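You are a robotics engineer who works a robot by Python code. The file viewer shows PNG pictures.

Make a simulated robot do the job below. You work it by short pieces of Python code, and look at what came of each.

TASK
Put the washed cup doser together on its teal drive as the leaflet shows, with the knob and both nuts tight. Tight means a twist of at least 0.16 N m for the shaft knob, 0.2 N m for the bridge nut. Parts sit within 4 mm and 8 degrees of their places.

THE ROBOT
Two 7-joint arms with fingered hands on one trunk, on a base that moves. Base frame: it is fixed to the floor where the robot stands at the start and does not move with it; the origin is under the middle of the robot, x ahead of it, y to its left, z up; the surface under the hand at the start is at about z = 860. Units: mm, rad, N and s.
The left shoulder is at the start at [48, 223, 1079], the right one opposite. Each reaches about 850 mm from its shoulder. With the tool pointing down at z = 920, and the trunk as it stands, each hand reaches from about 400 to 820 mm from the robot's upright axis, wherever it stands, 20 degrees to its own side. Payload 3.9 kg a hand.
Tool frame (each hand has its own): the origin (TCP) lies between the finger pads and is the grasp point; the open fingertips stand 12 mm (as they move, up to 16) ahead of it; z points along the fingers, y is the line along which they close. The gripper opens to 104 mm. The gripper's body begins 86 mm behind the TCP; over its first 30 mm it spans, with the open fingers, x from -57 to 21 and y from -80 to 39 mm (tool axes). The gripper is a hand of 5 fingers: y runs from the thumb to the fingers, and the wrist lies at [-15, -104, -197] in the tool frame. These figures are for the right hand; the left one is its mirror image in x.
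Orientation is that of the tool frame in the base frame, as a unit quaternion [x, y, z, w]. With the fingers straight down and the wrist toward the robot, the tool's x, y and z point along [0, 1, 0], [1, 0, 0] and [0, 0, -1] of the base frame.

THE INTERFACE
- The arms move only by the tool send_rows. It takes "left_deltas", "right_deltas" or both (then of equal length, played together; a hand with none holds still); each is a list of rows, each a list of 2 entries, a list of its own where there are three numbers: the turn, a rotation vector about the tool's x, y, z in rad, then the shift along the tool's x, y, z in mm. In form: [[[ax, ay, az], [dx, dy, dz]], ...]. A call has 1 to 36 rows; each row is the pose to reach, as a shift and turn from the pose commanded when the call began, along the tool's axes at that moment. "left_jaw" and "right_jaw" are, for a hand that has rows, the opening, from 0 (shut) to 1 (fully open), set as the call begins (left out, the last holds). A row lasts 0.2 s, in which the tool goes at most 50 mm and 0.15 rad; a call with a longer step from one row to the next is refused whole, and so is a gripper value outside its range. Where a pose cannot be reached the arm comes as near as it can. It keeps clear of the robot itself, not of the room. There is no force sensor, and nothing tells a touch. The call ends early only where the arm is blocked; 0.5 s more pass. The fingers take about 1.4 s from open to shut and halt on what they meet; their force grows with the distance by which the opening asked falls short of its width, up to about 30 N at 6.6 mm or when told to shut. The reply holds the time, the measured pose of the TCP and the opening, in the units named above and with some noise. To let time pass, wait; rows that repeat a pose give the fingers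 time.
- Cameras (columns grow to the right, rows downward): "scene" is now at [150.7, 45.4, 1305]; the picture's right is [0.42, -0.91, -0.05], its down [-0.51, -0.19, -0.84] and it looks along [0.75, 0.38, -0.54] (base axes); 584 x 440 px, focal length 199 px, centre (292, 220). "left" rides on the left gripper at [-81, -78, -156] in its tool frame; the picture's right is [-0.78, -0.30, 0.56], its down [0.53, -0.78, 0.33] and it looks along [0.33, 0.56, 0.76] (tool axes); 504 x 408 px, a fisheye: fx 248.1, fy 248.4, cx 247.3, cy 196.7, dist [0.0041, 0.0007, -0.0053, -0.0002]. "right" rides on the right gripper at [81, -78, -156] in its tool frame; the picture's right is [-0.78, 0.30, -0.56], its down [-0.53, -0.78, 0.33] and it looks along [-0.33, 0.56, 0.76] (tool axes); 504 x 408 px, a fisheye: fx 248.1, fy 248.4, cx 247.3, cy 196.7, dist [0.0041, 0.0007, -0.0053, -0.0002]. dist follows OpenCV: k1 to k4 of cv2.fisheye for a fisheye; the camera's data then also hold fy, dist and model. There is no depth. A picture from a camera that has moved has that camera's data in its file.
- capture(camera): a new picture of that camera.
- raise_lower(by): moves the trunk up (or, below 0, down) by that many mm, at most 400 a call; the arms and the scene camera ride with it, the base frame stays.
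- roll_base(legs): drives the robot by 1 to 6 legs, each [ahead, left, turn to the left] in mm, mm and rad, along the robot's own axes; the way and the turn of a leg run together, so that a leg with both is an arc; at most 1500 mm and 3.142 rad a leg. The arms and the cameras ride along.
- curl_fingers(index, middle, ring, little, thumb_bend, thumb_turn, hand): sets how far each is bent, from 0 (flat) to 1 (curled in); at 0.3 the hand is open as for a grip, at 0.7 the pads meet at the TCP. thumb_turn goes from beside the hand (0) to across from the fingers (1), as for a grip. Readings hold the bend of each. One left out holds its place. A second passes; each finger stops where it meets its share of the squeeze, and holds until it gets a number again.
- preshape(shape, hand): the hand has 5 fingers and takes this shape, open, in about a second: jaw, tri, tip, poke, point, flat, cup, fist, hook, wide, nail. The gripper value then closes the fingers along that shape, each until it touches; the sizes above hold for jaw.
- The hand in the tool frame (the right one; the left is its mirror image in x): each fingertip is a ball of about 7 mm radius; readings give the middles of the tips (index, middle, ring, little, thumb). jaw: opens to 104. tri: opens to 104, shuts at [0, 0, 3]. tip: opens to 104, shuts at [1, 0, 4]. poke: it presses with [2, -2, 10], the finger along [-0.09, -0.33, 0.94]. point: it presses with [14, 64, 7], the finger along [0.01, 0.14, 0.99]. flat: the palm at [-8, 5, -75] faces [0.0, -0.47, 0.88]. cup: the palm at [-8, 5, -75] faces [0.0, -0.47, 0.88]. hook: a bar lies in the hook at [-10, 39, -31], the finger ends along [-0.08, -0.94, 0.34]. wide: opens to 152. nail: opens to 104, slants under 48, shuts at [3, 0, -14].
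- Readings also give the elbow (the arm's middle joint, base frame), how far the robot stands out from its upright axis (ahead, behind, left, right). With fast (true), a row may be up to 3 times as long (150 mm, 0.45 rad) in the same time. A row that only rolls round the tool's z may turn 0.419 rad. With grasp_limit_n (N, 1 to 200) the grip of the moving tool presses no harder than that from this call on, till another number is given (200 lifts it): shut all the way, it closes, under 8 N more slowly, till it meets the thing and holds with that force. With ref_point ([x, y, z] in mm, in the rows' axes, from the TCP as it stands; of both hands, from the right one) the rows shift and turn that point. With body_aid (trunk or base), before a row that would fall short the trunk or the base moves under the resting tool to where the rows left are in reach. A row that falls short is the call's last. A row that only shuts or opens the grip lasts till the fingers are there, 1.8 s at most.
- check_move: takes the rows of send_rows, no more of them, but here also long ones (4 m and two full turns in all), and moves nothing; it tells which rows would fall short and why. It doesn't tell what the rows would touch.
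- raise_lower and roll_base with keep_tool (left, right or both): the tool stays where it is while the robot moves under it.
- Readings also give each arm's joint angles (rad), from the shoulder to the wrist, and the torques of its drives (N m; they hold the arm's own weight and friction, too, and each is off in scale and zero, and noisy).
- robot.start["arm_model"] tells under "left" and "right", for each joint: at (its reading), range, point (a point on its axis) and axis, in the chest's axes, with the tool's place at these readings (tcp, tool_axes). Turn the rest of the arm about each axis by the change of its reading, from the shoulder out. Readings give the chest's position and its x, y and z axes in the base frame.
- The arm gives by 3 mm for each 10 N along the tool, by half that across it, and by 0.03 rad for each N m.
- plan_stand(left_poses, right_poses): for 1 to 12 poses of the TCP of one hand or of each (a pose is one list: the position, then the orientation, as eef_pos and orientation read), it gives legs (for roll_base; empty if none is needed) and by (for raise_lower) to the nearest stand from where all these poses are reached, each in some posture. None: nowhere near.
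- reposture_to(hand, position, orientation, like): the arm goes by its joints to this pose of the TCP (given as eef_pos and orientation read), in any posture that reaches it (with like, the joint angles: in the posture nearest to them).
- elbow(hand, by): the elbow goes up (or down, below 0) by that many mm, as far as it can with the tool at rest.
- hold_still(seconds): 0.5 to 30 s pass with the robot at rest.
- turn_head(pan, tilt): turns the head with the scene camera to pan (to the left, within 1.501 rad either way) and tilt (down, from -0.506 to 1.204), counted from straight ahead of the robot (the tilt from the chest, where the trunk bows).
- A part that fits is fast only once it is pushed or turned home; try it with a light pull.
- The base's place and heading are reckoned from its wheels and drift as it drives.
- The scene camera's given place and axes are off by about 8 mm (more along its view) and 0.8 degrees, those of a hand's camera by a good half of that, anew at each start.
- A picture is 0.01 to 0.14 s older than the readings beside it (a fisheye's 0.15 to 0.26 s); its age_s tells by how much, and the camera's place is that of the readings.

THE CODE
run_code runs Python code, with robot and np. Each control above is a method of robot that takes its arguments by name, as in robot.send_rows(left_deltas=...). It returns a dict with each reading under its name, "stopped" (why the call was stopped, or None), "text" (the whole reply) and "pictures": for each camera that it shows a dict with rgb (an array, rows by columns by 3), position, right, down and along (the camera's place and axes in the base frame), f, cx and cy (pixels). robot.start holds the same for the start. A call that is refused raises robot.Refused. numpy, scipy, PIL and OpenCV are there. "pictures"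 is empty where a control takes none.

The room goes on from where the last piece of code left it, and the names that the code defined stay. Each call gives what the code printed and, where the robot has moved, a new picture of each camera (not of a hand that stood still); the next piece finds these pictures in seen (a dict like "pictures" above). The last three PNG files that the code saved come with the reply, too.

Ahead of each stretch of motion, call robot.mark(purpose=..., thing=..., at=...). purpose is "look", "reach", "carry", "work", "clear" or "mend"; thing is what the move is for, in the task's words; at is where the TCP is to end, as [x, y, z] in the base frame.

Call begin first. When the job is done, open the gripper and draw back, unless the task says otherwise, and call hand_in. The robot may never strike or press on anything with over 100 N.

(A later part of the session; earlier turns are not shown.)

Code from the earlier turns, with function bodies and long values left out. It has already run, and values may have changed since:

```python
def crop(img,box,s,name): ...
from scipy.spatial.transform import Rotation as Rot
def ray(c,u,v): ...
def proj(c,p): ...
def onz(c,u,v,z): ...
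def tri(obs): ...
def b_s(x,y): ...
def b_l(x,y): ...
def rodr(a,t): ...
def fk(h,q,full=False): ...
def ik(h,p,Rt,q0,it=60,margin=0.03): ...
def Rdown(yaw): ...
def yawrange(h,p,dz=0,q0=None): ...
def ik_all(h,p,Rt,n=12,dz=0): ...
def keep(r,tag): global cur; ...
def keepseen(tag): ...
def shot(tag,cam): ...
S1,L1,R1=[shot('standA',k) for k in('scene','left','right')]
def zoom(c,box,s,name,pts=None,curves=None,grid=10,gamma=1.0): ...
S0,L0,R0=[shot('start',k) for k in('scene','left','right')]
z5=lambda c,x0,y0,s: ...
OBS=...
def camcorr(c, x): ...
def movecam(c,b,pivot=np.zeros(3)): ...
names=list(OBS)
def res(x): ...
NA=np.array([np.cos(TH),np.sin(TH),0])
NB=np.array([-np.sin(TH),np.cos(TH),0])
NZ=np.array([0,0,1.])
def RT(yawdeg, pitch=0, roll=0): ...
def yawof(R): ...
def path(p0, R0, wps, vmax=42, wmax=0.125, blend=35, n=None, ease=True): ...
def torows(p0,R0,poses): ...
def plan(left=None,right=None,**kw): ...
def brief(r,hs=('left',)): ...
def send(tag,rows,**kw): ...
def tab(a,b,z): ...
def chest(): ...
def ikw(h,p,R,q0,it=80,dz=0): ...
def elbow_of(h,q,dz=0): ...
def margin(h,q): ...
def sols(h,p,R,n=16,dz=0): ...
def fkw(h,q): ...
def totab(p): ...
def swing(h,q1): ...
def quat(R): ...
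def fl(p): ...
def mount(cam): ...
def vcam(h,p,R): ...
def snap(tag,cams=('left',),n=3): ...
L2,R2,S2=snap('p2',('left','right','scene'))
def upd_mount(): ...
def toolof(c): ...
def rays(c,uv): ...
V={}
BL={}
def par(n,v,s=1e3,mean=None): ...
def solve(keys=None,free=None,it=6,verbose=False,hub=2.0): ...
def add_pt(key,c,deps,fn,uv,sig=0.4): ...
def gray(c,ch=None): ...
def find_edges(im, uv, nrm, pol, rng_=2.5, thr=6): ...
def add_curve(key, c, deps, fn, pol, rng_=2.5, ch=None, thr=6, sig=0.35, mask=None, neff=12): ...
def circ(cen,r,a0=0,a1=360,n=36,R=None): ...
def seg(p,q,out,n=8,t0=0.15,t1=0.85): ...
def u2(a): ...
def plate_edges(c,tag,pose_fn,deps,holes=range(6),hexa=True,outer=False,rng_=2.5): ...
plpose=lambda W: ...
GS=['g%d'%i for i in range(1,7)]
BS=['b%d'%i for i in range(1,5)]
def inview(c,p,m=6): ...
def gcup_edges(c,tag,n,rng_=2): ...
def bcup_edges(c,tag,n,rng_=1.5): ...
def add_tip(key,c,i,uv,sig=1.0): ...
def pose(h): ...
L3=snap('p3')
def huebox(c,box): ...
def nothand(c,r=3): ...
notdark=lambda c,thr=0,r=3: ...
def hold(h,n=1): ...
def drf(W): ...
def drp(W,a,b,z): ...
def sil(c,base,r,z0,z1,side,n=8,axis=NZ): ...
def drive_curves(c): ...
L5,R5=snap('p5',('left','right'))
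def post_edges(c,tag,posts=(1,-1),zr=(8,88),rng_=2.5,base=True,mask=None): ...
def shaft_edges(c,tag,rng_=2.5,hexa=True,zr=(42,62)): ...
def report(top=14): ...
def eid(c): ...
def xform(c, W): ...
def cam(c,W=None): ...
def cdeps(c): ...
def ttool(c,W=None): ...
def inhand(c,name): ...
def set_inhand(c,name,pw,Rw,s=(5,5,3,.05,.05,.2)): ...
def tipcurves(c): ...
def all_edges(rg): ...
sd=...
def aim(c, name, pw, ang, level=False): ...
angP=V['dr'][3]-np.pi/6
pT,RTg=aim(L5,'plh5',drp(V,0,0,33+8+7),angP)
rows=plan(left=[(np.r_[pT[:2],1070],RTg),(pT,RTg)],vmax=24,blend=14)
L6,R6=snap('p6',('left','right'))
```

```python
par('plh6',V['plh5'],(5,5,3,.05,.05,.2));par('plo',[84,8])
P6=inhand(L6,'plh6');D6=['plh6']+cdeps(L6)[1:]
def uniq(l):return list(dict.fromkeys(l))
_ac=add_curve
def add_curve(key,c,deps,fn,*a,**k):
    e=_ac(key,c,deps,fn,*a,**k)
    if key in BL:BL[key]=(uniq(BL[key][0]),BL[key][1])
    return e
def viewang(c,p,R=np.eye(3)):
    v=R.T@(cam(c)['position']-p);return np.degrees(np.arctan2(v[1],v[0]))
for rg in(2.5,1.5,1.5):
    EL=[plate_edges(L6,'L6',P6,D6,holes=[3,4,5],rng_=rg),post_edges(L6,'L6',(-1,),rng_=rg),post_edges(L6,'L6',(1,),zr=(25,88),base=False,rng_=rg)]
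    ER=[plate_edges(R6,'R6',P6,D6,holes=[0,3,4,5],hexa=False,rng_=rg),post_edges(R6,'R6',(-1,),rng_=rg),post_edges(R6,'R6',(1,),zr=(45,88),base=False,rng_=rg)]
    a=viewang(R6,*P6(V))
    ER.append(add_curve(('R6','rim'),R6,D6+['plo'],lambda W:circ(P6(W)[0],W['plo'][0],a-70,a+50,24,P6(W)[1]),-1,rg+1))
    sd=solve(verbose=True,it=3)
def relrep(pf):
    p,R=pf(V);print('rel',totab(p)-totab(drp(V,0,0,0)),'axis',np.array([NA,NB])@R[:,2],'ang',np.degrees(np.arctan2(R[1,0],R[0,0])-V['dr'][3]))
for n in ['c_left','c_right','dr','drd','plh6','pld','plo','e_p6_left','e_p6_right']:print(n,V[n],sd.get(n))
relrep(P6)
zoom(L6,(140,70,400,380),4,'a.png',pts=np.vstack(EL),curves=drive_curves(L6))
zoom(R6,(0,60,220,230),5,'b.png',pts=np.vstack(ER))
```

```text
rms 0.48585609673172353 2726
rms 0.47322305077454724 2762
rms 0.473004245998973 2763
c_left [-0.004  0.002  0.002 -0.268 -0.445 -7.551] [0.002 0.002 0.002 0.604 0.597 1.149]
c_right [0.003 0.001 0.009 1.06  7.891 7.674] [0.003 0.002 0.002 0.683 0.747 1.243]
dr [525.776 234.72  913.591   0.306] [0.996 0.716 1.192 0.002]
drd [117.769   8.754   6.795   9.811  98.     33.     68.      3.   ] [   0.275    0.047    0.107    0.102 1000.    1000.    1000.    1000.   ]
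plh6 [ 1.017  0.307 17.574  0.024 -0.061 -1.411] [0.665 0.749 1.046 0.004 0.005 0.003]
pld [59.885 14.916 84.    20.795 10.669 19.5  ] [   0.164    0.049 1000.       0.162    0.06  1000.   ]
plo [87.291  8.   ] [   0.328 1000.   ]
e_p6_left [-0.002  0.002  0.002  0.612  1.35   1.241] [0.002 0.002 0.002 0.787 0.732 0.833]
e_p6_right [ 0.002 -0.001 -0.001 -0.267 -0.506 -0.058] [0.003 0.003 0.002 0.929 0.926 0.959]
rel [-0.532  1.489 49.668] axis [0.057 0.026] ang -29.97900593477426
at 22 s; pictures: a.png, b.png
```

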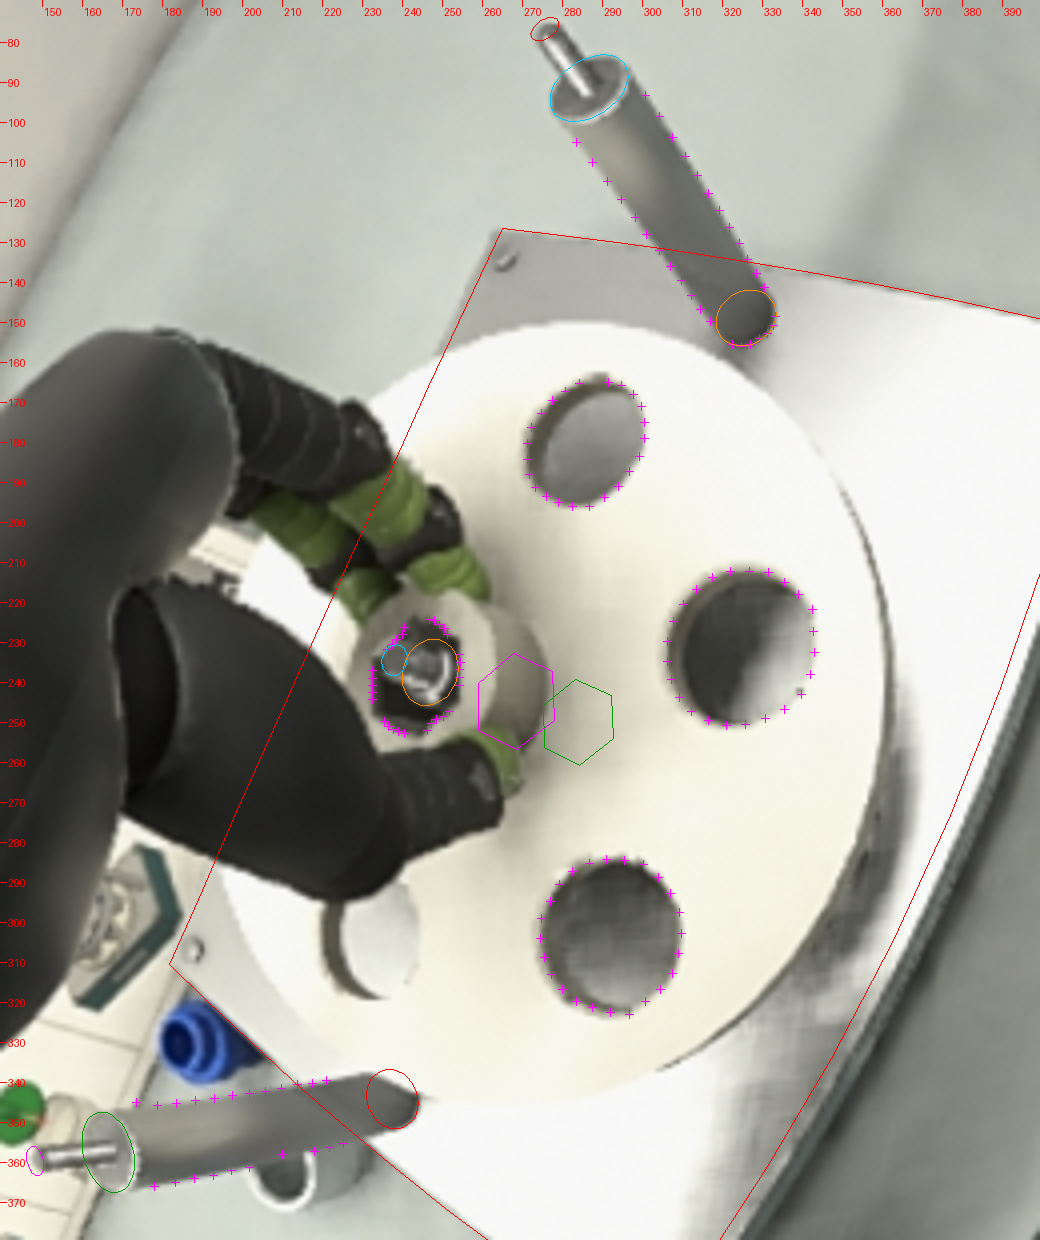

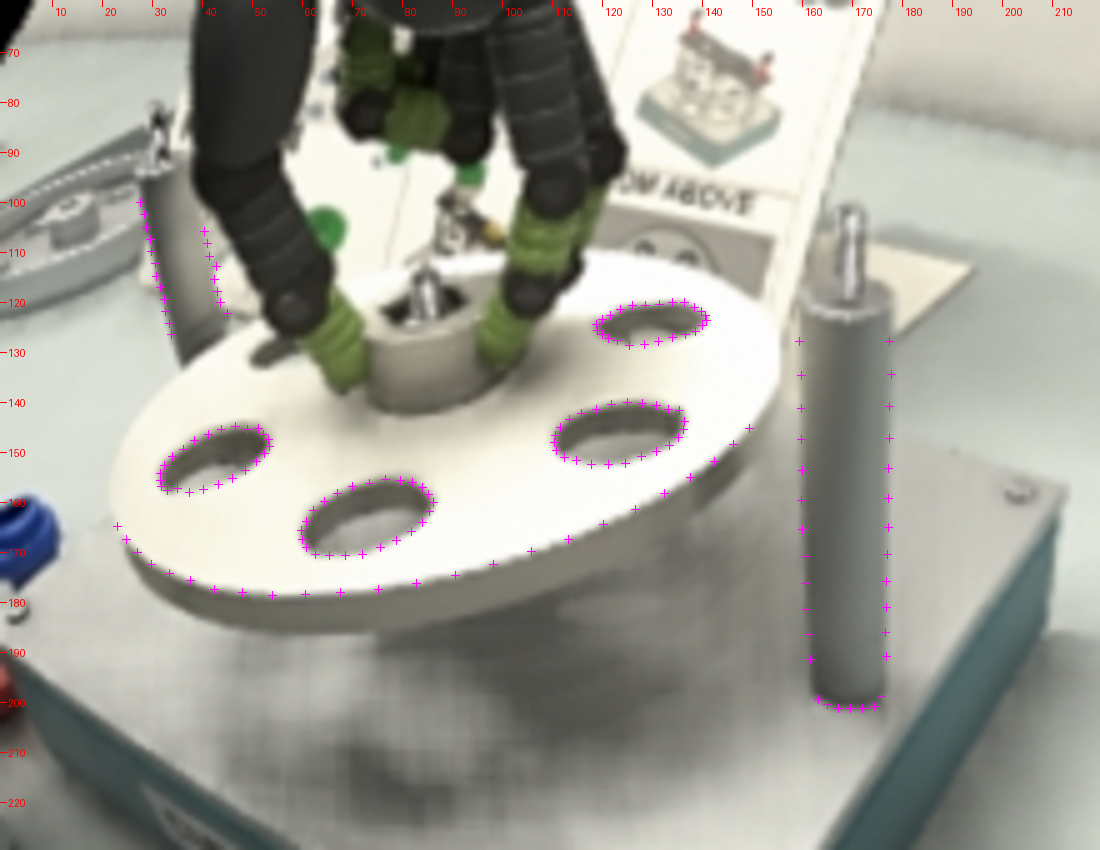

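```python
angP=V['dr'][3]-np.pi/6
pT,RTg=aim(L6,'plh6',drp(V,0,0,33+8+3),angP,True);print(totab(pT),yawof(RTg))
r=send('x',plan(left=[(pT,RTg)],n=2,vmax=3) if 0 else {'left_deltas':torows(*pose('left'),path(*pose('left'),[(pT,RTg)],n=2))})
def fit_plate(tag,prev,holesR=[0,3,4,5],zr=(25,88)):
    Lc,Rc=snap(tag,('left','right'));nm='plh'+tag;par(nm,V[prev],(5,5,3,.08,.08,.2))
    Pf=inhand(Lc,nm);D=[nm]+cdeps(Lc)[1:]
    V[eid(Lc)][:]=V['e_p6_left'];V[eid(Rc)][:]=V['e_p6_right']
    for rg in(2.5,1.5):
        EL=[plate_edges(Lc,'L'+tag,Pf,D,holes=[3,4,5],rng_=rg),post_edges(Lc,'L'+tag,(-1,),rng_=rg),post_edges(Lc,'L'+tag,(1,),zr=zr,base=False,rng_=rg)]
        ER=[plate_edges(Rc,'R'+tag,Pf,D,holes=holesR,hexa=False,rng_=rg),post_edges(Rc,'R'+tag,(-1,),rng_=rg),post_edges(Rc,'R'+tag,(1,),zr=(45,88),base=False,rng_=rg)]
        a=viewang(Rc,*Pf(V))
        ER.append(add_curve(('R'+tag,'rim'),Rc,D+['plo'],lambda W:circ(Pf(W)[0],W['plo'][0],a-70,a+50,24,Pf(W)[1]),-1,rg+1))
        solve(free=[nm,eid(Lc),eid(Rc)],it=3,verbose=True)
    print(V[nm],V[eid(Lc)]);relrep(Pf)
    return Lc,Rc,nm,np.vstack(EL),np.vstack(ER)
L7,R7,nm,EL,ER=fit_plate('p7','plh6')
zoom(R7,(0,60,220,230),5,'b.png',pts=ER)
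```

```text
[ -2.962  -2.437 973.814] -39.405655444503424
left [523.635 232.235 974.36 ] yaw -39.3 z [0.05, 0.049, -0.998] gap 23.7 q [1.71, 0.056, -1.283, 1.517, 1.063, -1.391, 0.719] t 22.9
rms 0.5226837071988814 321
rms 0.5342625934180458 321
[ 0.961  0.297 17.707  0.027 -0.067 -1.409] [-0.     0.006  0.001  1.093 -0.075  0.321]
rel [ 0.068 -0.993 43.486] axis [0.006 0.002] ang -29.907066466124256
at 23 s; pictures: scene, left, b.png
```

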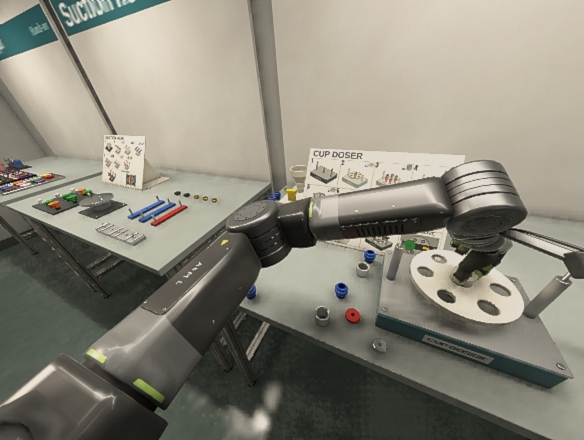

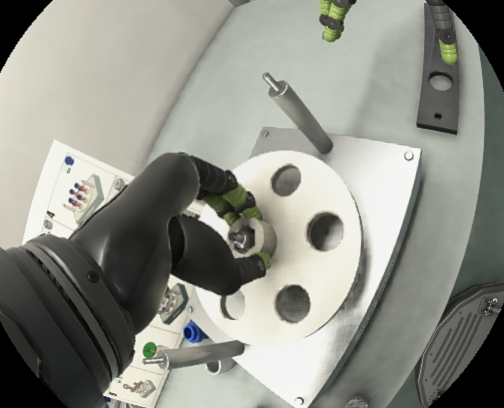

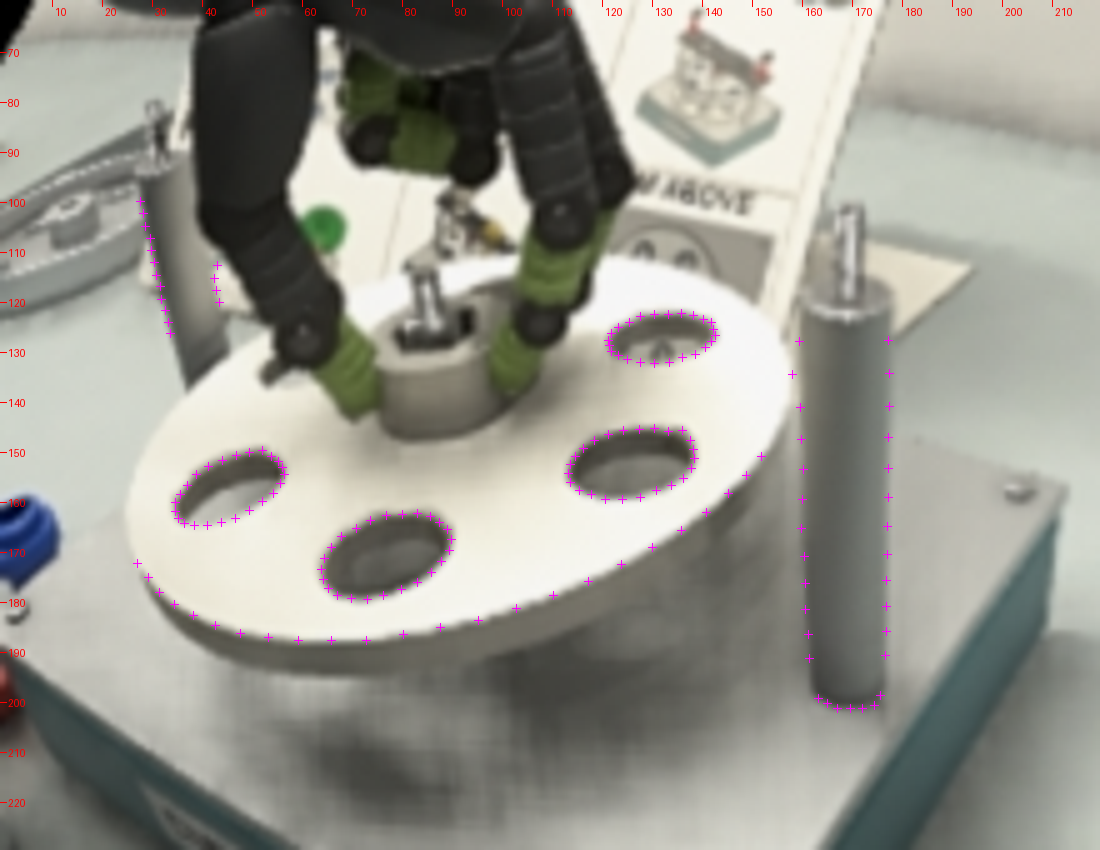

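```python
def shift(h,ds,tag='x',rot=None,ref=None,**kw):
    # ds: list of world shifts from the commanded pose; rot: list of world rotvecs
    p,R=pose(h);rows=[]
    for i,d in enumerate(ds):
        w=np.zeros(3) if rot is None else np.array(rot[i],float)
        rows.append([fl4(R.T@w),fl4(R.T@np.array(d,float))])
    if ref is not None:kw['ref_point']=fl4(ref)
    return send(tag,{h+'_deltas':rows},**kw)
def fl4(p): return [round(float(a),4) for a in p]
r=shift('left',[0.7*NB-2*NZ,0.7*NB-5*NZ,0.7*NB-8*NZ,0.7*NB-11*NZ])
L8,R8,nm,EL,ER=fit_plate('p8',nm,zr=(20,88))
zoom(R8,(0,60,220,230),5,'b.png',pts=ER)
```

```text
left [524.64  232.036 963.282] yaw -39.4 z [0.049, 0.047, -0.998] gap 23.7 q [1.689, 0.059, -1.293, 1.524, 1.047, -1.381, 0.724] t 24.1
rms 0.612726810394475 314
rms 0.531506380713448 308
[ 0.807  0.133 17.426  0.026 -0.069 -1.408] [-0.     0.002  0.002 -0.123  0.961  1.762]
rel [-0.083 -0.188 34.117] axis [0.005 0.006] ang -29.828483939350015
at 24 s; pictures: scene, left, b.png
```

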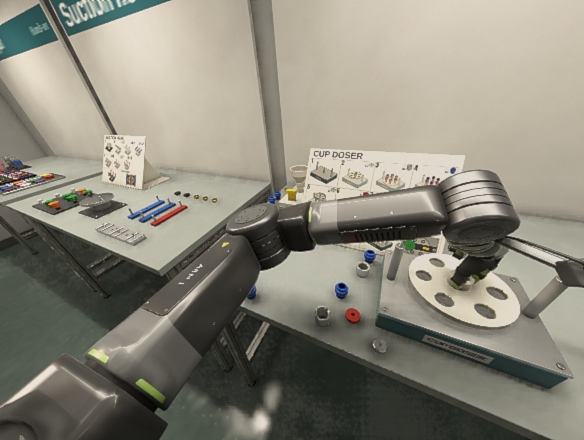

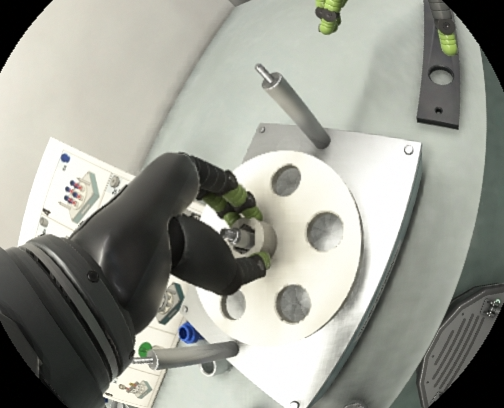

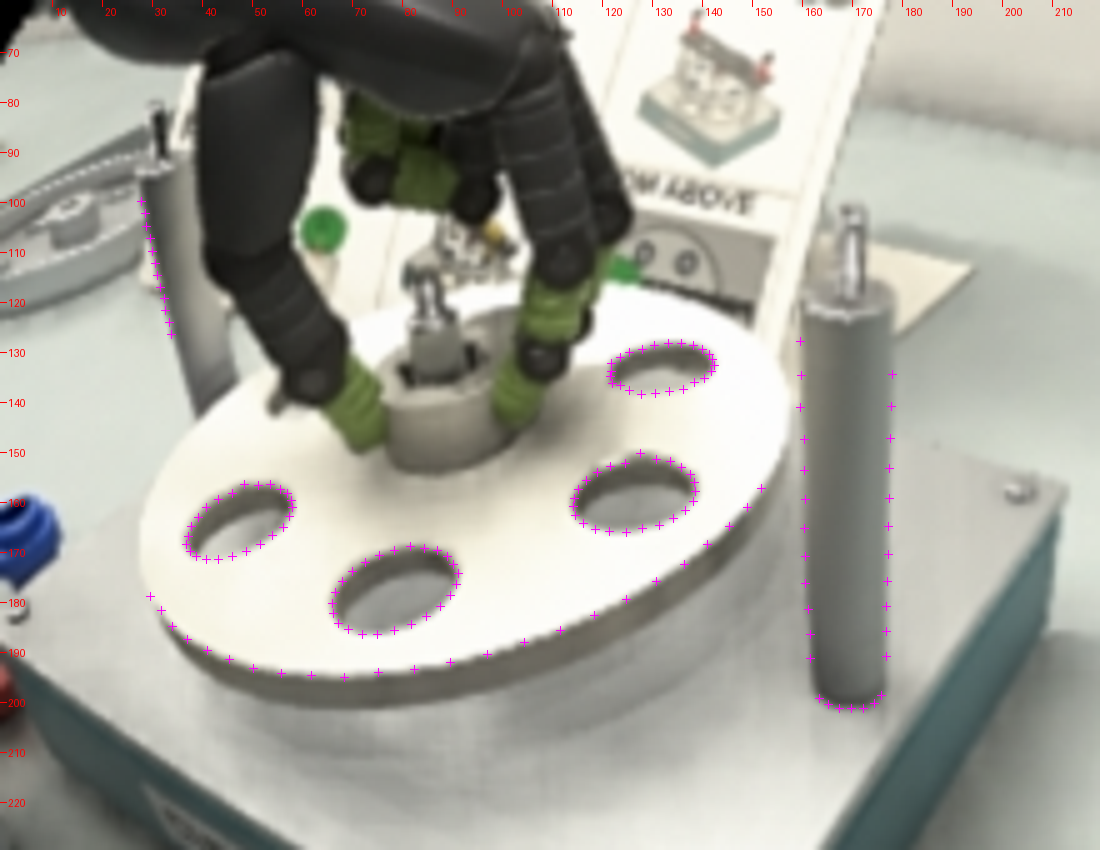

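```python
r=shift('left',[-z*NZ for z in(5,11,17,22,25,27)])
L9,R9,nm,EL,ER=fit_plate('p9',nm,zr=(15,88))
zoom(R9,(0,80,220,250),5,'b.png',pts=ER)
```

```text
left [524.477 232.61  940.512] yaw -39.5 z [0.053, 0.046, -0.997] gap 23.9 q [1.648, 0.068, -1.319, 1.543, 1.002, -1.351, 0.74] t 25.4
rms 0.6140116497206727 299
rms 0.5773401377258813 300
[ 0.832 -0.265 18.161  0.032 -0.066 -1.395] [0.    0.003 0.001 0.176 0.367 0.451]
rel [-0.143  0.019  9.298] axis [0.004 0.002] ang -29.23723891322429
at 25 s; pictures: scene, left, b.png
```

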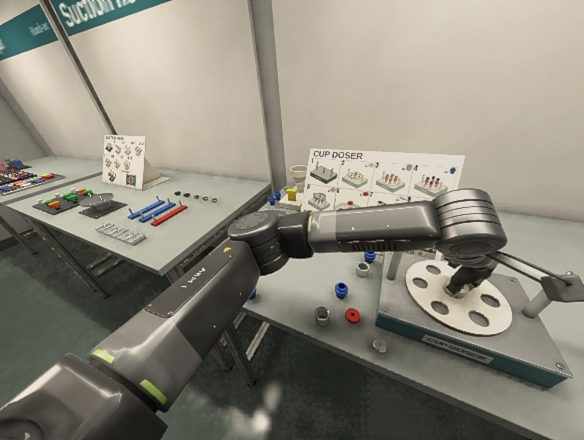

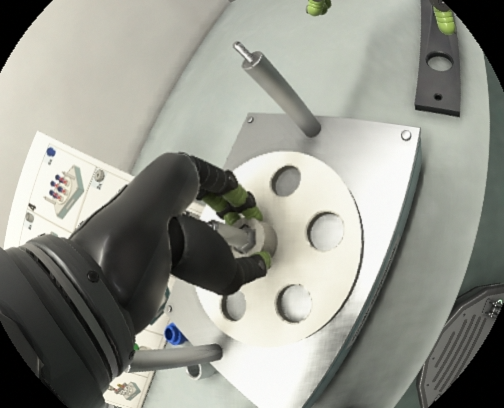

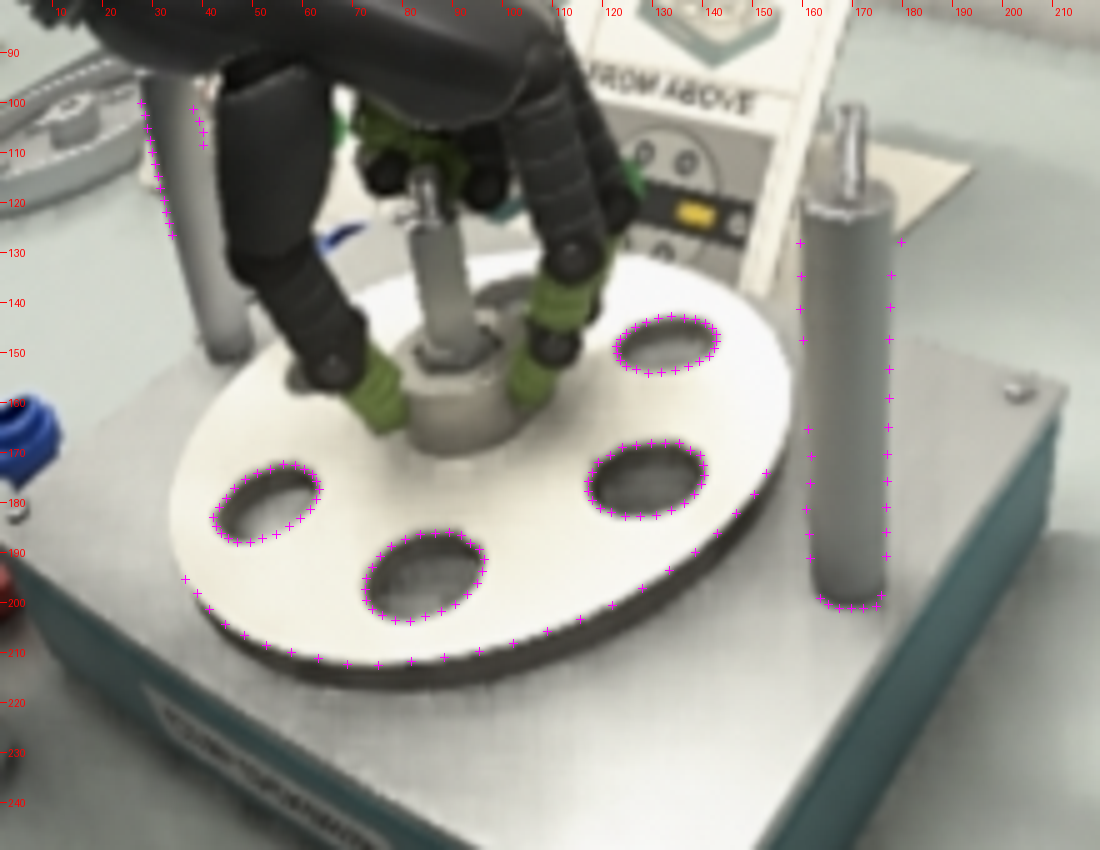

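```python
pt,Rt=ttool(L9)
def on_toolx(c,uv,x,pt=pt,Rt=Rt):
    cc=cam(c);o=Rt.T@(cc['position']-pt);d=Rt.T@rays(cc,uv)[0];return o+d*(x-o[0])/d[0]
print(L9['left_tips'])
for n,uv,x in[('tip',(105.5,156),-8.7),('DIP',(110.7,149),-16),('PIP',(113.5,131),-16),('MCP',(107,93),-16),('midPIP',(123,121),9),('ttip',(76,161),0),('tIP',(66,153),-8),('tMCP',(52,130),0),('tbase',(53,100),0),('tMCPout',(44,130),0),('ring',(96.5,117),18),('ring2',(76.5,115),18)]:
    print(n,on_toolx(R9,uv,x).round(1))
S9=snap('p9',('scene',))
zoom(R9,(0,0,220,200),5,'a.png',gamma=0.6);zoom(S9,(400,170,584,340),6,'b.png',gamma=0.7,pts=proj(cam(S9),[cam(L9)['position'],pt+Rt@[15,-104,-197]]))
```

```text
[[-10.   16.6   3. ]
 [  8.5  20.8   5.2]
 [ 25.4  -5.  -65.4]
 [ 36.8  -5.3 -70.1]
 [ -2.2 -19.    2. ]]
tip [-8.7 17.3  5.8]
DIP [-16.   25.1  -7.6]
PIP [-16.   32.1 -31.6]
MCP [-16.   29.9 -80.8]
midPIP [  9.   48.9 -27.3]
ttip [  0.  -22.3   5.9]
tIP [ -8.  -30.8 -15.7]
tMCP [  0.  -40.5 -46.9]
tbase [  0.  -30.9 -82.4]
tMCPout [  0.  -49.9 -50.3]
ring [ 18.   16.3 -37.4]
ring2 [ 18.   -8.3 -47.5]
at 25 s; pictures: a.png, b.png
```

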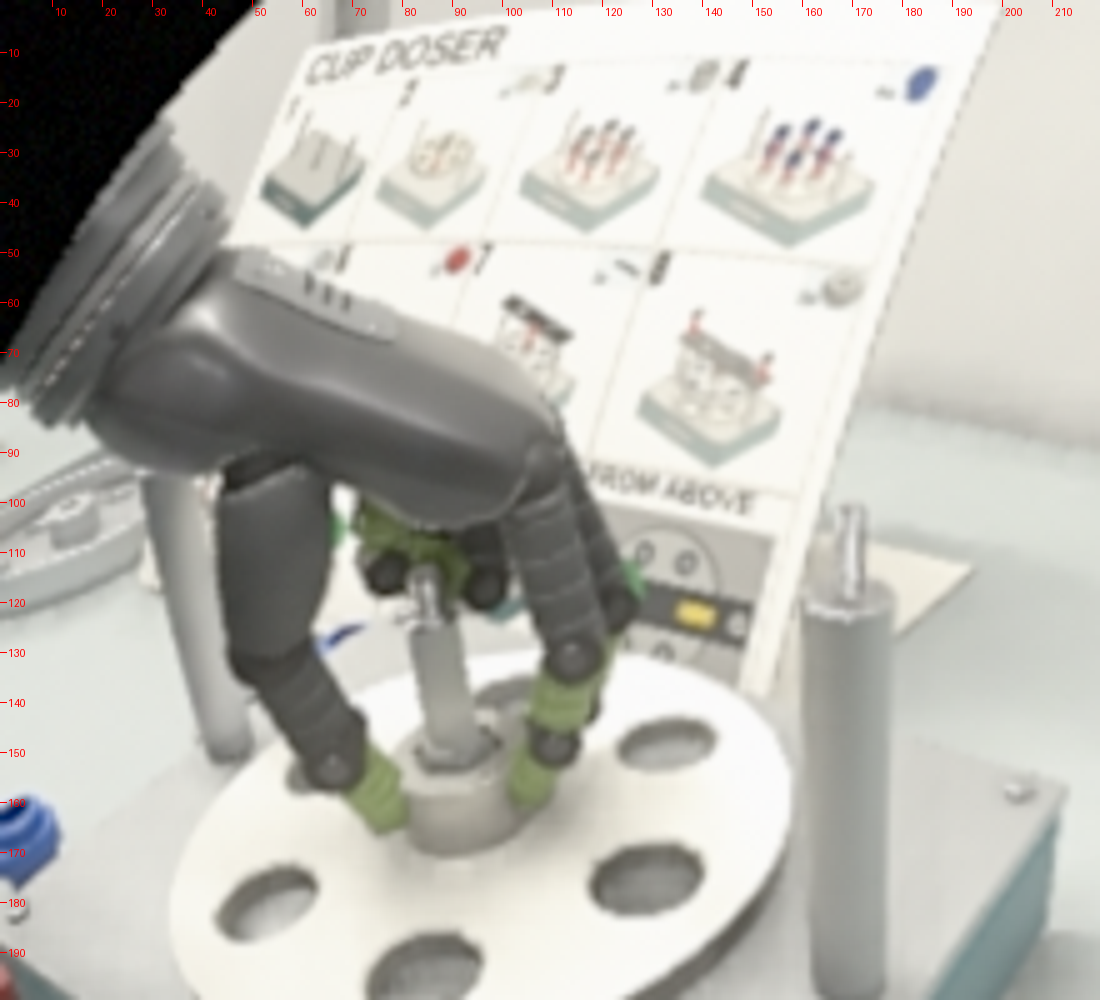

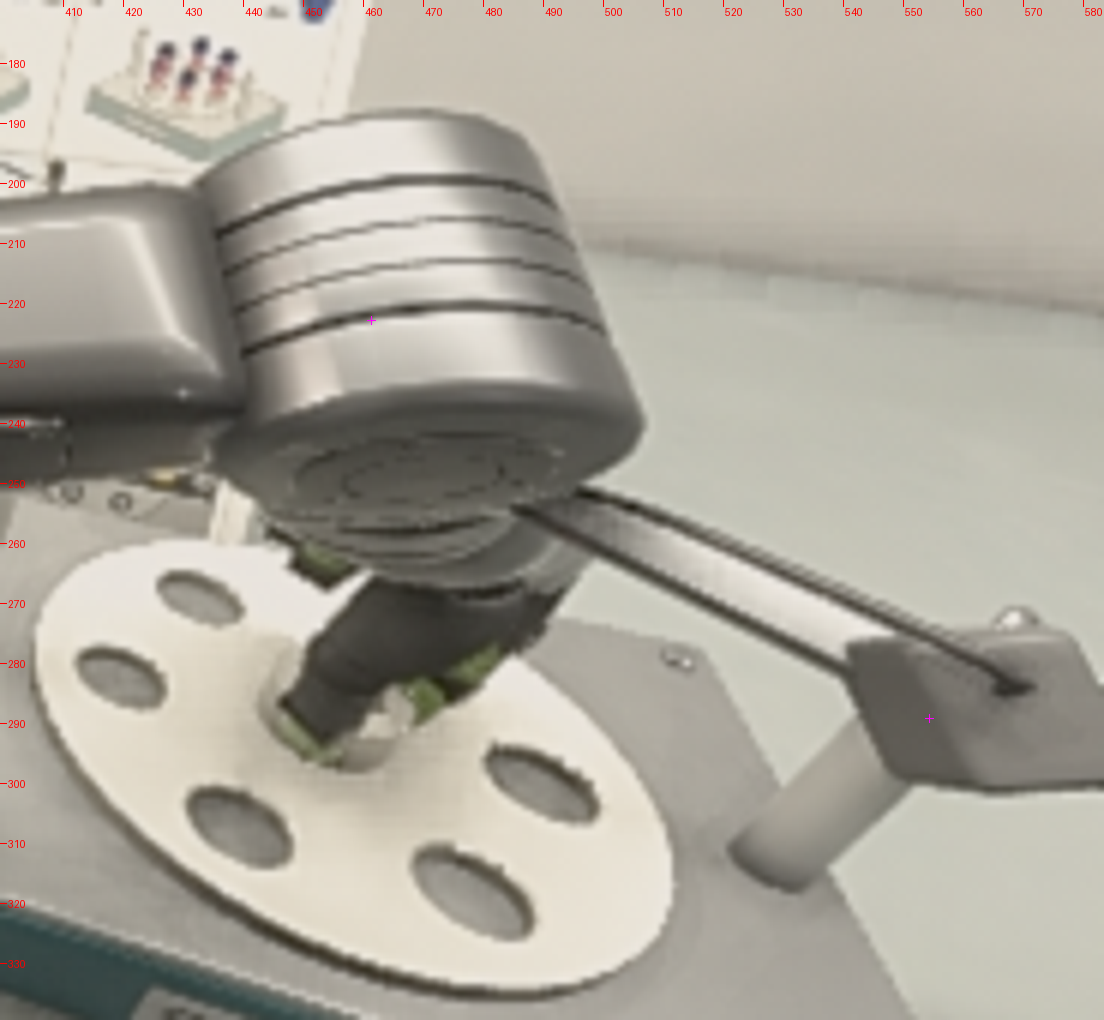

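```python
def chain(pts,step=6):
    o=[]
    for a,b in zip(pts[:-1],pts[1:]):
        a=np.array(a,float);b=np.array(b,float);n=max(2,int(np.linalg.norm(a[:3]-b[:3])/step)+1)
        o+=[a+(b-a)*t for t in np.linspace(0,1,n)]
    return o
def handS(w,h='left',middle=True):
    S=chain([(-9,w,4,7),(-9,.85*w+11,-12,8),(-9,.6*w+25,-35,9),(-9,28,-85,12)])
    if middle:S+=chain([(9,w+1,5,7),(9,.85*w+14,-12,8),(9,.6*w+30,-35,9),(9,32,-88,12)])
    else:S+=chain([(9,32,-88,12),(9,24,-42,9),(9,-3,-48,8)])
    S+=chain([(27,28,-85,11),(27,22,-42,9),(26,-3,-48,8),(25,-5,-65,7)])+chain([(45,22,-92,11),(42,18,-52,9),(39,-4,-55,8),(37,-5,-70,7)])
    S+=chain([(0,-w,2,8),(0,-(.9*w+15),-17,9.5),(0,-(.5*w+32),-50,12),(0,-35,-90,17)])
    for x in(0,18,36):S+=chain([(x,15,-95,22),(x,-10,-105,22),(x,-35,-115,22),(x,-55,-125,22)],12)
    S+=chain([(15,-68,-152,42),(15,-104,-197,50)],20)+chain([(15,-75,-160,12),(-86,-86,-168,12)],12)+[np.array([-86,-86,-168,32.])]
    S=np.array(S)
    if h=='right':S[:,0]*=-1
    return S
OB={}
def cyl(n,p,r,z0,z1):OB[n]=('c',np.array(p[:2],float),r,z0,z1)
def obdist(X,o):
    if o[0]=='c':
        d=np.stack([np.linalg.norm(X[:,:2]-o[1],axis=1)-o[2],np.maximum(X[:,2]-o[4],o[3]-X[:,2])],1)
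    else:
        d=np.abs((X-o[1])@o[2])-o[3]
    return np.linalg.norm(np.maximum(d,0),axis=1)+np.minimum(d.max(1),0)
def clear(p,R,S,skip=(),extra={}):
    X=S[:,:3]@R.T+p;best=(1e9,None)
    for n,o in list(OB.items())+list(extra.items()):
        if n in skip:continue
        d=(obdist(X,o)-S[:,3]).min()
        if d<best[0]:best=(d,n)
    return best
def set_drive_obs():
    z=V['dr'][2];Rd=drf(V)[1]
    OB['drive']=('b',drp(V,0,0,-27),Rd,np.array([100,138,27]))
    for b,n in((1,'postL'),(-1,'postR')):cyl(n,drp(V,0,b*117.7,0),9,z,z+98);cyl(n+'s',drp(V,0,b*117.7,0),3,z,z+117)
    cyl('shaft',drp(V,0,0,0),7.5,z,z+68);cyl('stud',drp(V,0,0,0),4,z,z+82);cyl('hub',drp(V,0,0,0),18,z,z+30)
set_drive_obs()
A_,B_=V['p_leafBL'],V['p_leafTL'];up=(B_-A_)/np.linalg.norm(B_-A_);nn=np.cross(NB,up)
OB['leaflet']=('b',(A_+B_)/2-NB*190+nn*0,np.array([nn,NB,up]).T,np.array([3,192,np.linalg.norm(B_-A_)/2]))
for n in GS:cyl(n,V[n],17,860,891)
for n in BS:cyl(n,V[n],16.5,860,896)
for n in('b5','b6'):cyl(n,V['p_'+n],16.5,860,896)
cyl('red',V['p_red'],16,860,877);cyl('nut1',V['p_nut1'],13,860,877);cyl('tray',V['p_tray'],90,860,888)
YS=range(-100,61,10)
print('     ',' '.join('%4d'%y for y in YS))
for n in GS:
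    print(n,'  ',' '.join('%4.0f'%clear(np.r_[V[n],885],RT(y),handS(30),skip=[n])[0] for y in YS),totab(np.r_[V[n],0]).round())
HA=[30,90,150,210,270,330]
def hole(a,z=0): return drp(V,60*np.cos(np.radians(a)),60*np.sin(np.radians(a)),z)
zc=V['dr'][2]
for full in(0,1):
  for a in HA:
    ex={'c%d'%b:('c',hole(b)[:2],17,zc,zc+31) for b in HA if b!=a and full}
    print('%3d  '%a,' '.join('%4.0f'%clear(hole(a,25),RT(y),handS(26),skip=['drive'],extra=ex)[0] for y in YS))
```

```text
-100  -90  -80  -70  -60  -50  -40  -30  -20  -10    0   10   20   30   40   50   60
g1      16   13   11   12   14   14   14   16   18   21   20   22   25   30   36   39   34 [-129.  240.    0.]
g2      -9   -9   -8   -6   -5   -2   -2   -6   -6   -3   -3   -2    1    6   -5  -17  -28 [ 38. 181.   0.]
g3       4    6    6    7    9   14   19   25   31   33   31   31   34   33   26   20   14 [-122.  548.    0.]
g4      -5   -6   -5   -1    4   11   17   23   24   20   19   20   22   15    9    2   -3 [-123.  481.    0.]
g5      14   15   15   17   15    8    2   -3   -5   -3   -1   -2    1    5   11   17   17 [-29. 575.   0.]
g6      11   12   15   20   26   32   30   29   29   24   20   18   19   21   21   16   13 [-40. 499.   0.]
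 30     13   18   23   27   27   25   25   25   20   14    9    4   -0   -3   -0    4    9
 90     -6   -8   -5    1    4    2    1   -0   -0    0   -2   -3   -8   -8   -2    1    2
150      1    2    7    7    3   -1   -3    1    2    3    4    8   13   18   23   27   32
210     20   17   12    9    8    5    1    2    7    7    3   -1   -3    1    2    3    4
270     -7   -3   -2   -1    4   10   15   17   12    9    8    5    1    2    7    7    3
330     31   25   20   14    9    4   -0   -3   -0    4    9   14   20   17   12    9    8
 30      1    2    3    3    5    5    2    1    2    5    9    4   -0   -3   -0    4    9
 90     -6   -8   -5    1    3    1    1   -0   -0    0   -2   -3   -8   -8   -2    1    2
150      1    2    3    3    3   -1   -3    1    2    3    3    1    1    2    3    3    5
210      2    1    2    5    3    1    1    2    3    3    3   -1   -3    1    2    3    3
270     -7   -3   -2   -1    4    5    2    1    2    5    3    1    1    2    3    3    3
330      2    1    2    5    9    4   -0   -3   -0    4    9    5    2    1    2    5    3
at 25 s; pictures: none, as the robot has not moved
```

```python
def pathclear(h,wps,S,skip=(),**kw):
    p0,R0=pose(h);ps=[(p0,R0)]+path(p0,R0,wps,**kw);out=[]
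    for (p,R),(p2,R2_) in zip(ps[:-1],ps[1:]):
        o=min([clear(p+(p2-p)*t,R2_ if t>.5 else R,S,skip) for t in(0.33,0.66,1)],key=lambda t:t[0]);out.append('%.0f%s'%(o[0],o[1] if o[0]<15 else ''))
    print('clear',' '.join(out));return out
robot.mark(purpose='clear',thing='lower plate',at=fl(tab(0,0,1020)))
r=send('x',hold('left'),left_jaw=0.45)
p,R=pose('left')
g=np.r_[V['g1'],0]
wps=[(p+[0,0,85],RT(-42)),(tab(-95,100,1030),RT(-48)),(g+[0,0,975],RT(-50)),(g+[0,0,915],RT(-50))]
pathclear('left',wps,handS(30));rows=plan(left=wps);print(robot.check_move(**rows)['text'])
print(r['left_fingertips'])
```

```text
left [523.626 232.816 937.49 ] yaw -39.4 z [0.048, 0.047, -0.998] gap 48.1 q [1.642, 0.066, -1.323, 1.539, 1.0, -1.351, 0.74] t 26.9
clear 5hub 15 12stud 16 42 52 55 59 73 55 28 17
every row is in reach
left fingertips at the last pose, as now bent (base frame): [[351.0, 401.0, 912.0], [361.0, 416.0, 912.0], [338.0, 450.0, 972.0], [343.0, 460.0, 978.0], [302.0, 443.0, 913.0]]
[[-8.9, 30.5, 3.9], [9.3, 30.6, 3.9], [25.3, -7.0, -55.9], [36.1, -7.6, -62.1], [0.3, -33.2, 3.4]]
at 27 s; pictures: scene, left
```

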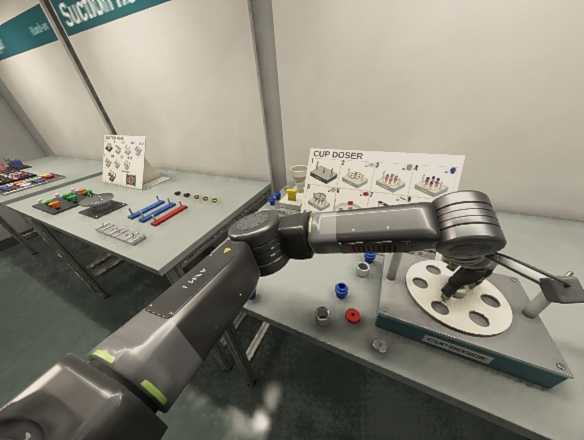

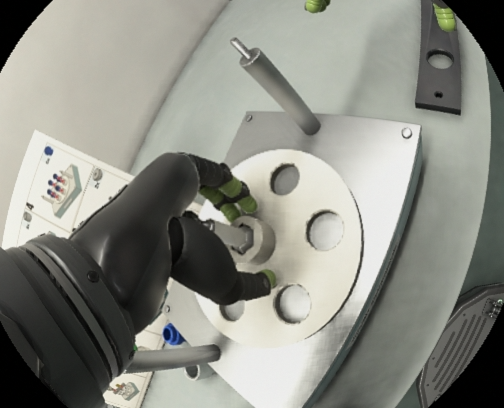

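```python
campose=pose
def meas(h):
    p,R=campose(h);p2=np.array(cur[h+'_eef_pos']);R2_=Rot.from_quat(cur[h+'_orientation']).as_matrix()
    return (p+p2)/2,Rot.from_matrix([R,R2_]).mean().as_matrix()
CMD={h:meas(h) for h in('left','right')};LOG=[]
def pose(h): return CMD[h]
def send(tag,rows,free=False,**kw):
    r=robot.send_rows(**rows,**kw);keep(r,tag)
    for k in rows:
        h=k[:-7];p,R=CMD[h];w,d=rows[k][-1];dR=Rot.from_rotvec(w).as_matrix();ref=np.array(kw.get('ref_point',[0,0,0]),float)
        p=p+R@(np.array(d)+ref-dR@ref);R=R@dR;pm,Rm=meas(h);e=pm-p;er=Rot.from_matrix(Rm@R.T).as_rotvec()
        bad=r.get('stopped') or 'short' in r['text']
        g=1 if bad else(0.25 if free else 0)
        CMD[h]=(p+g*e,Rot.from_rotvec(g*er).as_matrix()@R)
        pc=campose(h)[0];LOG.append((h,free,p,pc-p,np.array(r[h+'_eef_pos'])-p))
        if bad:print('STOPPED',r.get('stopped'),r['text'][:400])
        print(h,'tab',totab(pm).round(1),'yaw %.1f'%yawof(Rm),'err cam',(pc-p).round(1),'read',(np.array(r[h+'_eef_pos'])-p).round(1),'rot',np.round(er,3),'gap',r[h+'_finger_gap'],'t',r['clock'])
    return r
robot.mark(purpose='reach',thing='grey cup',at=fl(g+[0,0,885]))
r=send('x',plan(left=wps),free=True,left_jaw=0.44)
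L10,R10=snap('p10',('left','right'))
zoom(L10,(190,140,350,320),6,'a.png',curves=[proj(cam(L10),circ(np.r_[V['g1'],V['gd'][0]],13.1,0,359.9)[0])]+tipcurves(L10))
zoom(R10,(0,80,220,250),5,'b.png')
```

```text
left tab [-129.4  238.1  916.1] yaw -50.0 err cam [ 1.1 -2.5  0.4] read [-0.4 -2.2  1.9] rot [-0.003  0.002  0.001] gap 44.4 t 30.4
at 30 s; pictures: scene, left, a.png, b.png
```

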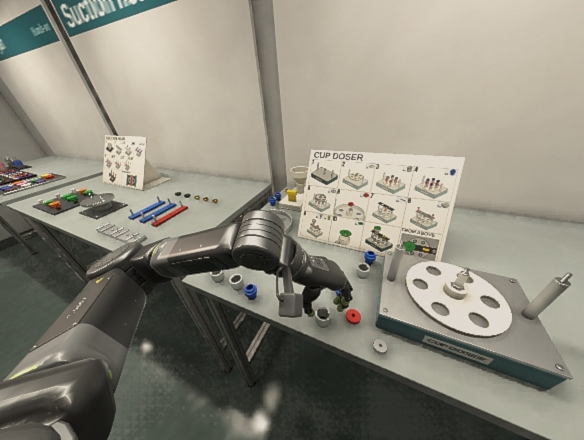

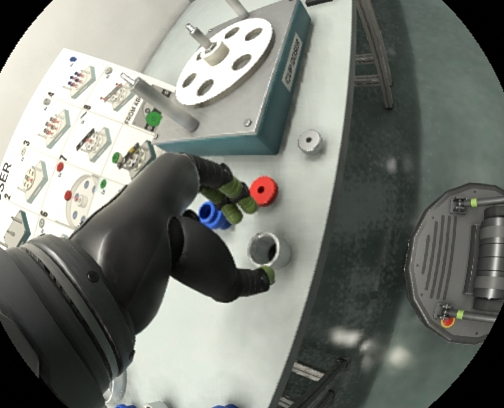

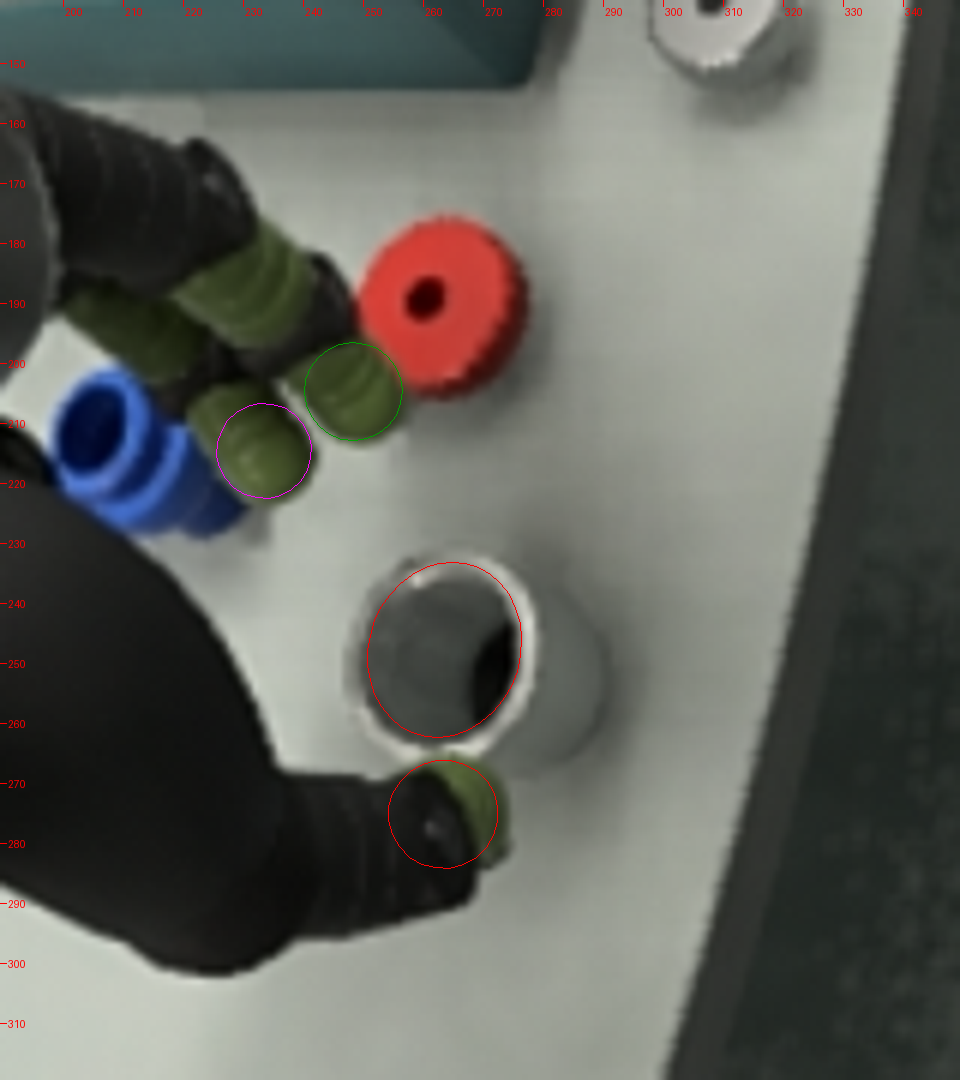

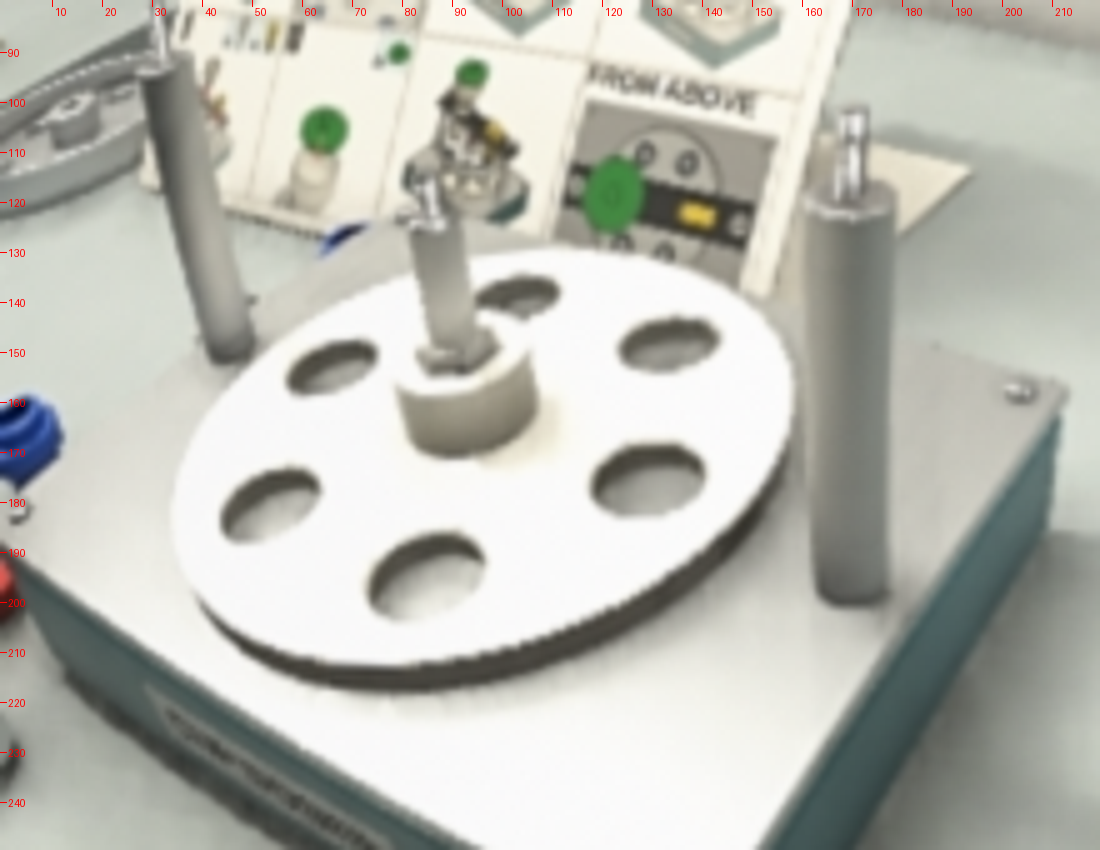

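```python
par('pl2',[*V['dr'][:2],V['dr'][2]+8.5,V['dr'][3]-np.pi/6+0.013])
pl2pose=lambda W:(W['pl2'][:3],rodr(NZ,W['pl2'][3]))
V[eid(R10)][:]=V['e_p6_right']
for rg in(2.5,1.5):
    E=[plate_edges(R10,'R10',pl2pose,['pl2'],holes=[0,2,3,4,5],hexa=False,rng_=rg),post_edges(R10,'R10',rng_=rg)]
    EL=[plate_edges(L10,'L10',pl2pose,['pl2'],holes=[2,3,4,5],hexa=False,rng_=rg),post_edges(L10,'L10',(1,),rng_=rg),gcup_edges(L10,'L10','g1',rg)]
    sd=solve(verbose=True,it=3)
for n in ['c_left','c_right','dr','pl2','gd','g1','e_p10_left']:print(n,V[n],sd.get(n))
relrep(pl2pose)
cc=cam(L10);g=np.r_[V['g1'],0]
zoom(L10,(230,215,310,285),12,'a.png',curves=[proj(cc,circ(g+[0,0,z],r_,0,359.9)[0]) for z,r_ in((V['gd'][0],16),(868,16),(860,14.5))],gamma=0.8)
zoom(L10,(110,0,330,160),5,'b.png',pts=np.vstack(EL))
```

```text
rms 0.5262449378667472 4013
rms 0.5192826644792788 4011
c_left [-0.005  0.004  0.002 -0.852 -0.683 -7.473] [0.002 0.001 0.002 0.532 0.517 0.953]
c_right [0.004 0.003 0.01  0.658 8.222 7.845] [0.002 0.002 0.002 0.611 0.633 1.105]
dr [525.599 234.991 913.603   0.306] [0.788 0.547 0.885 0.002]
pl2 [525.766 235.445 922.98   -0.206] [0.815 0.628 0.93  0.003]
gd [891.057  13.173  17.   ] [   1.02     0.049 1000.   ]
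g1 [329.79  425.251] [0.795 0.702]
e_p10_left [-0.003 -0.003 -0.001  0.166 -1.09  -0.877] [0.002 0.002 0.002 0.722 0.624 0.755]
rel [0.297 0.383 9.378] axis [0. 0.] ang -29.333792258163303
at 30 s; pictures: a.png, b.png
```

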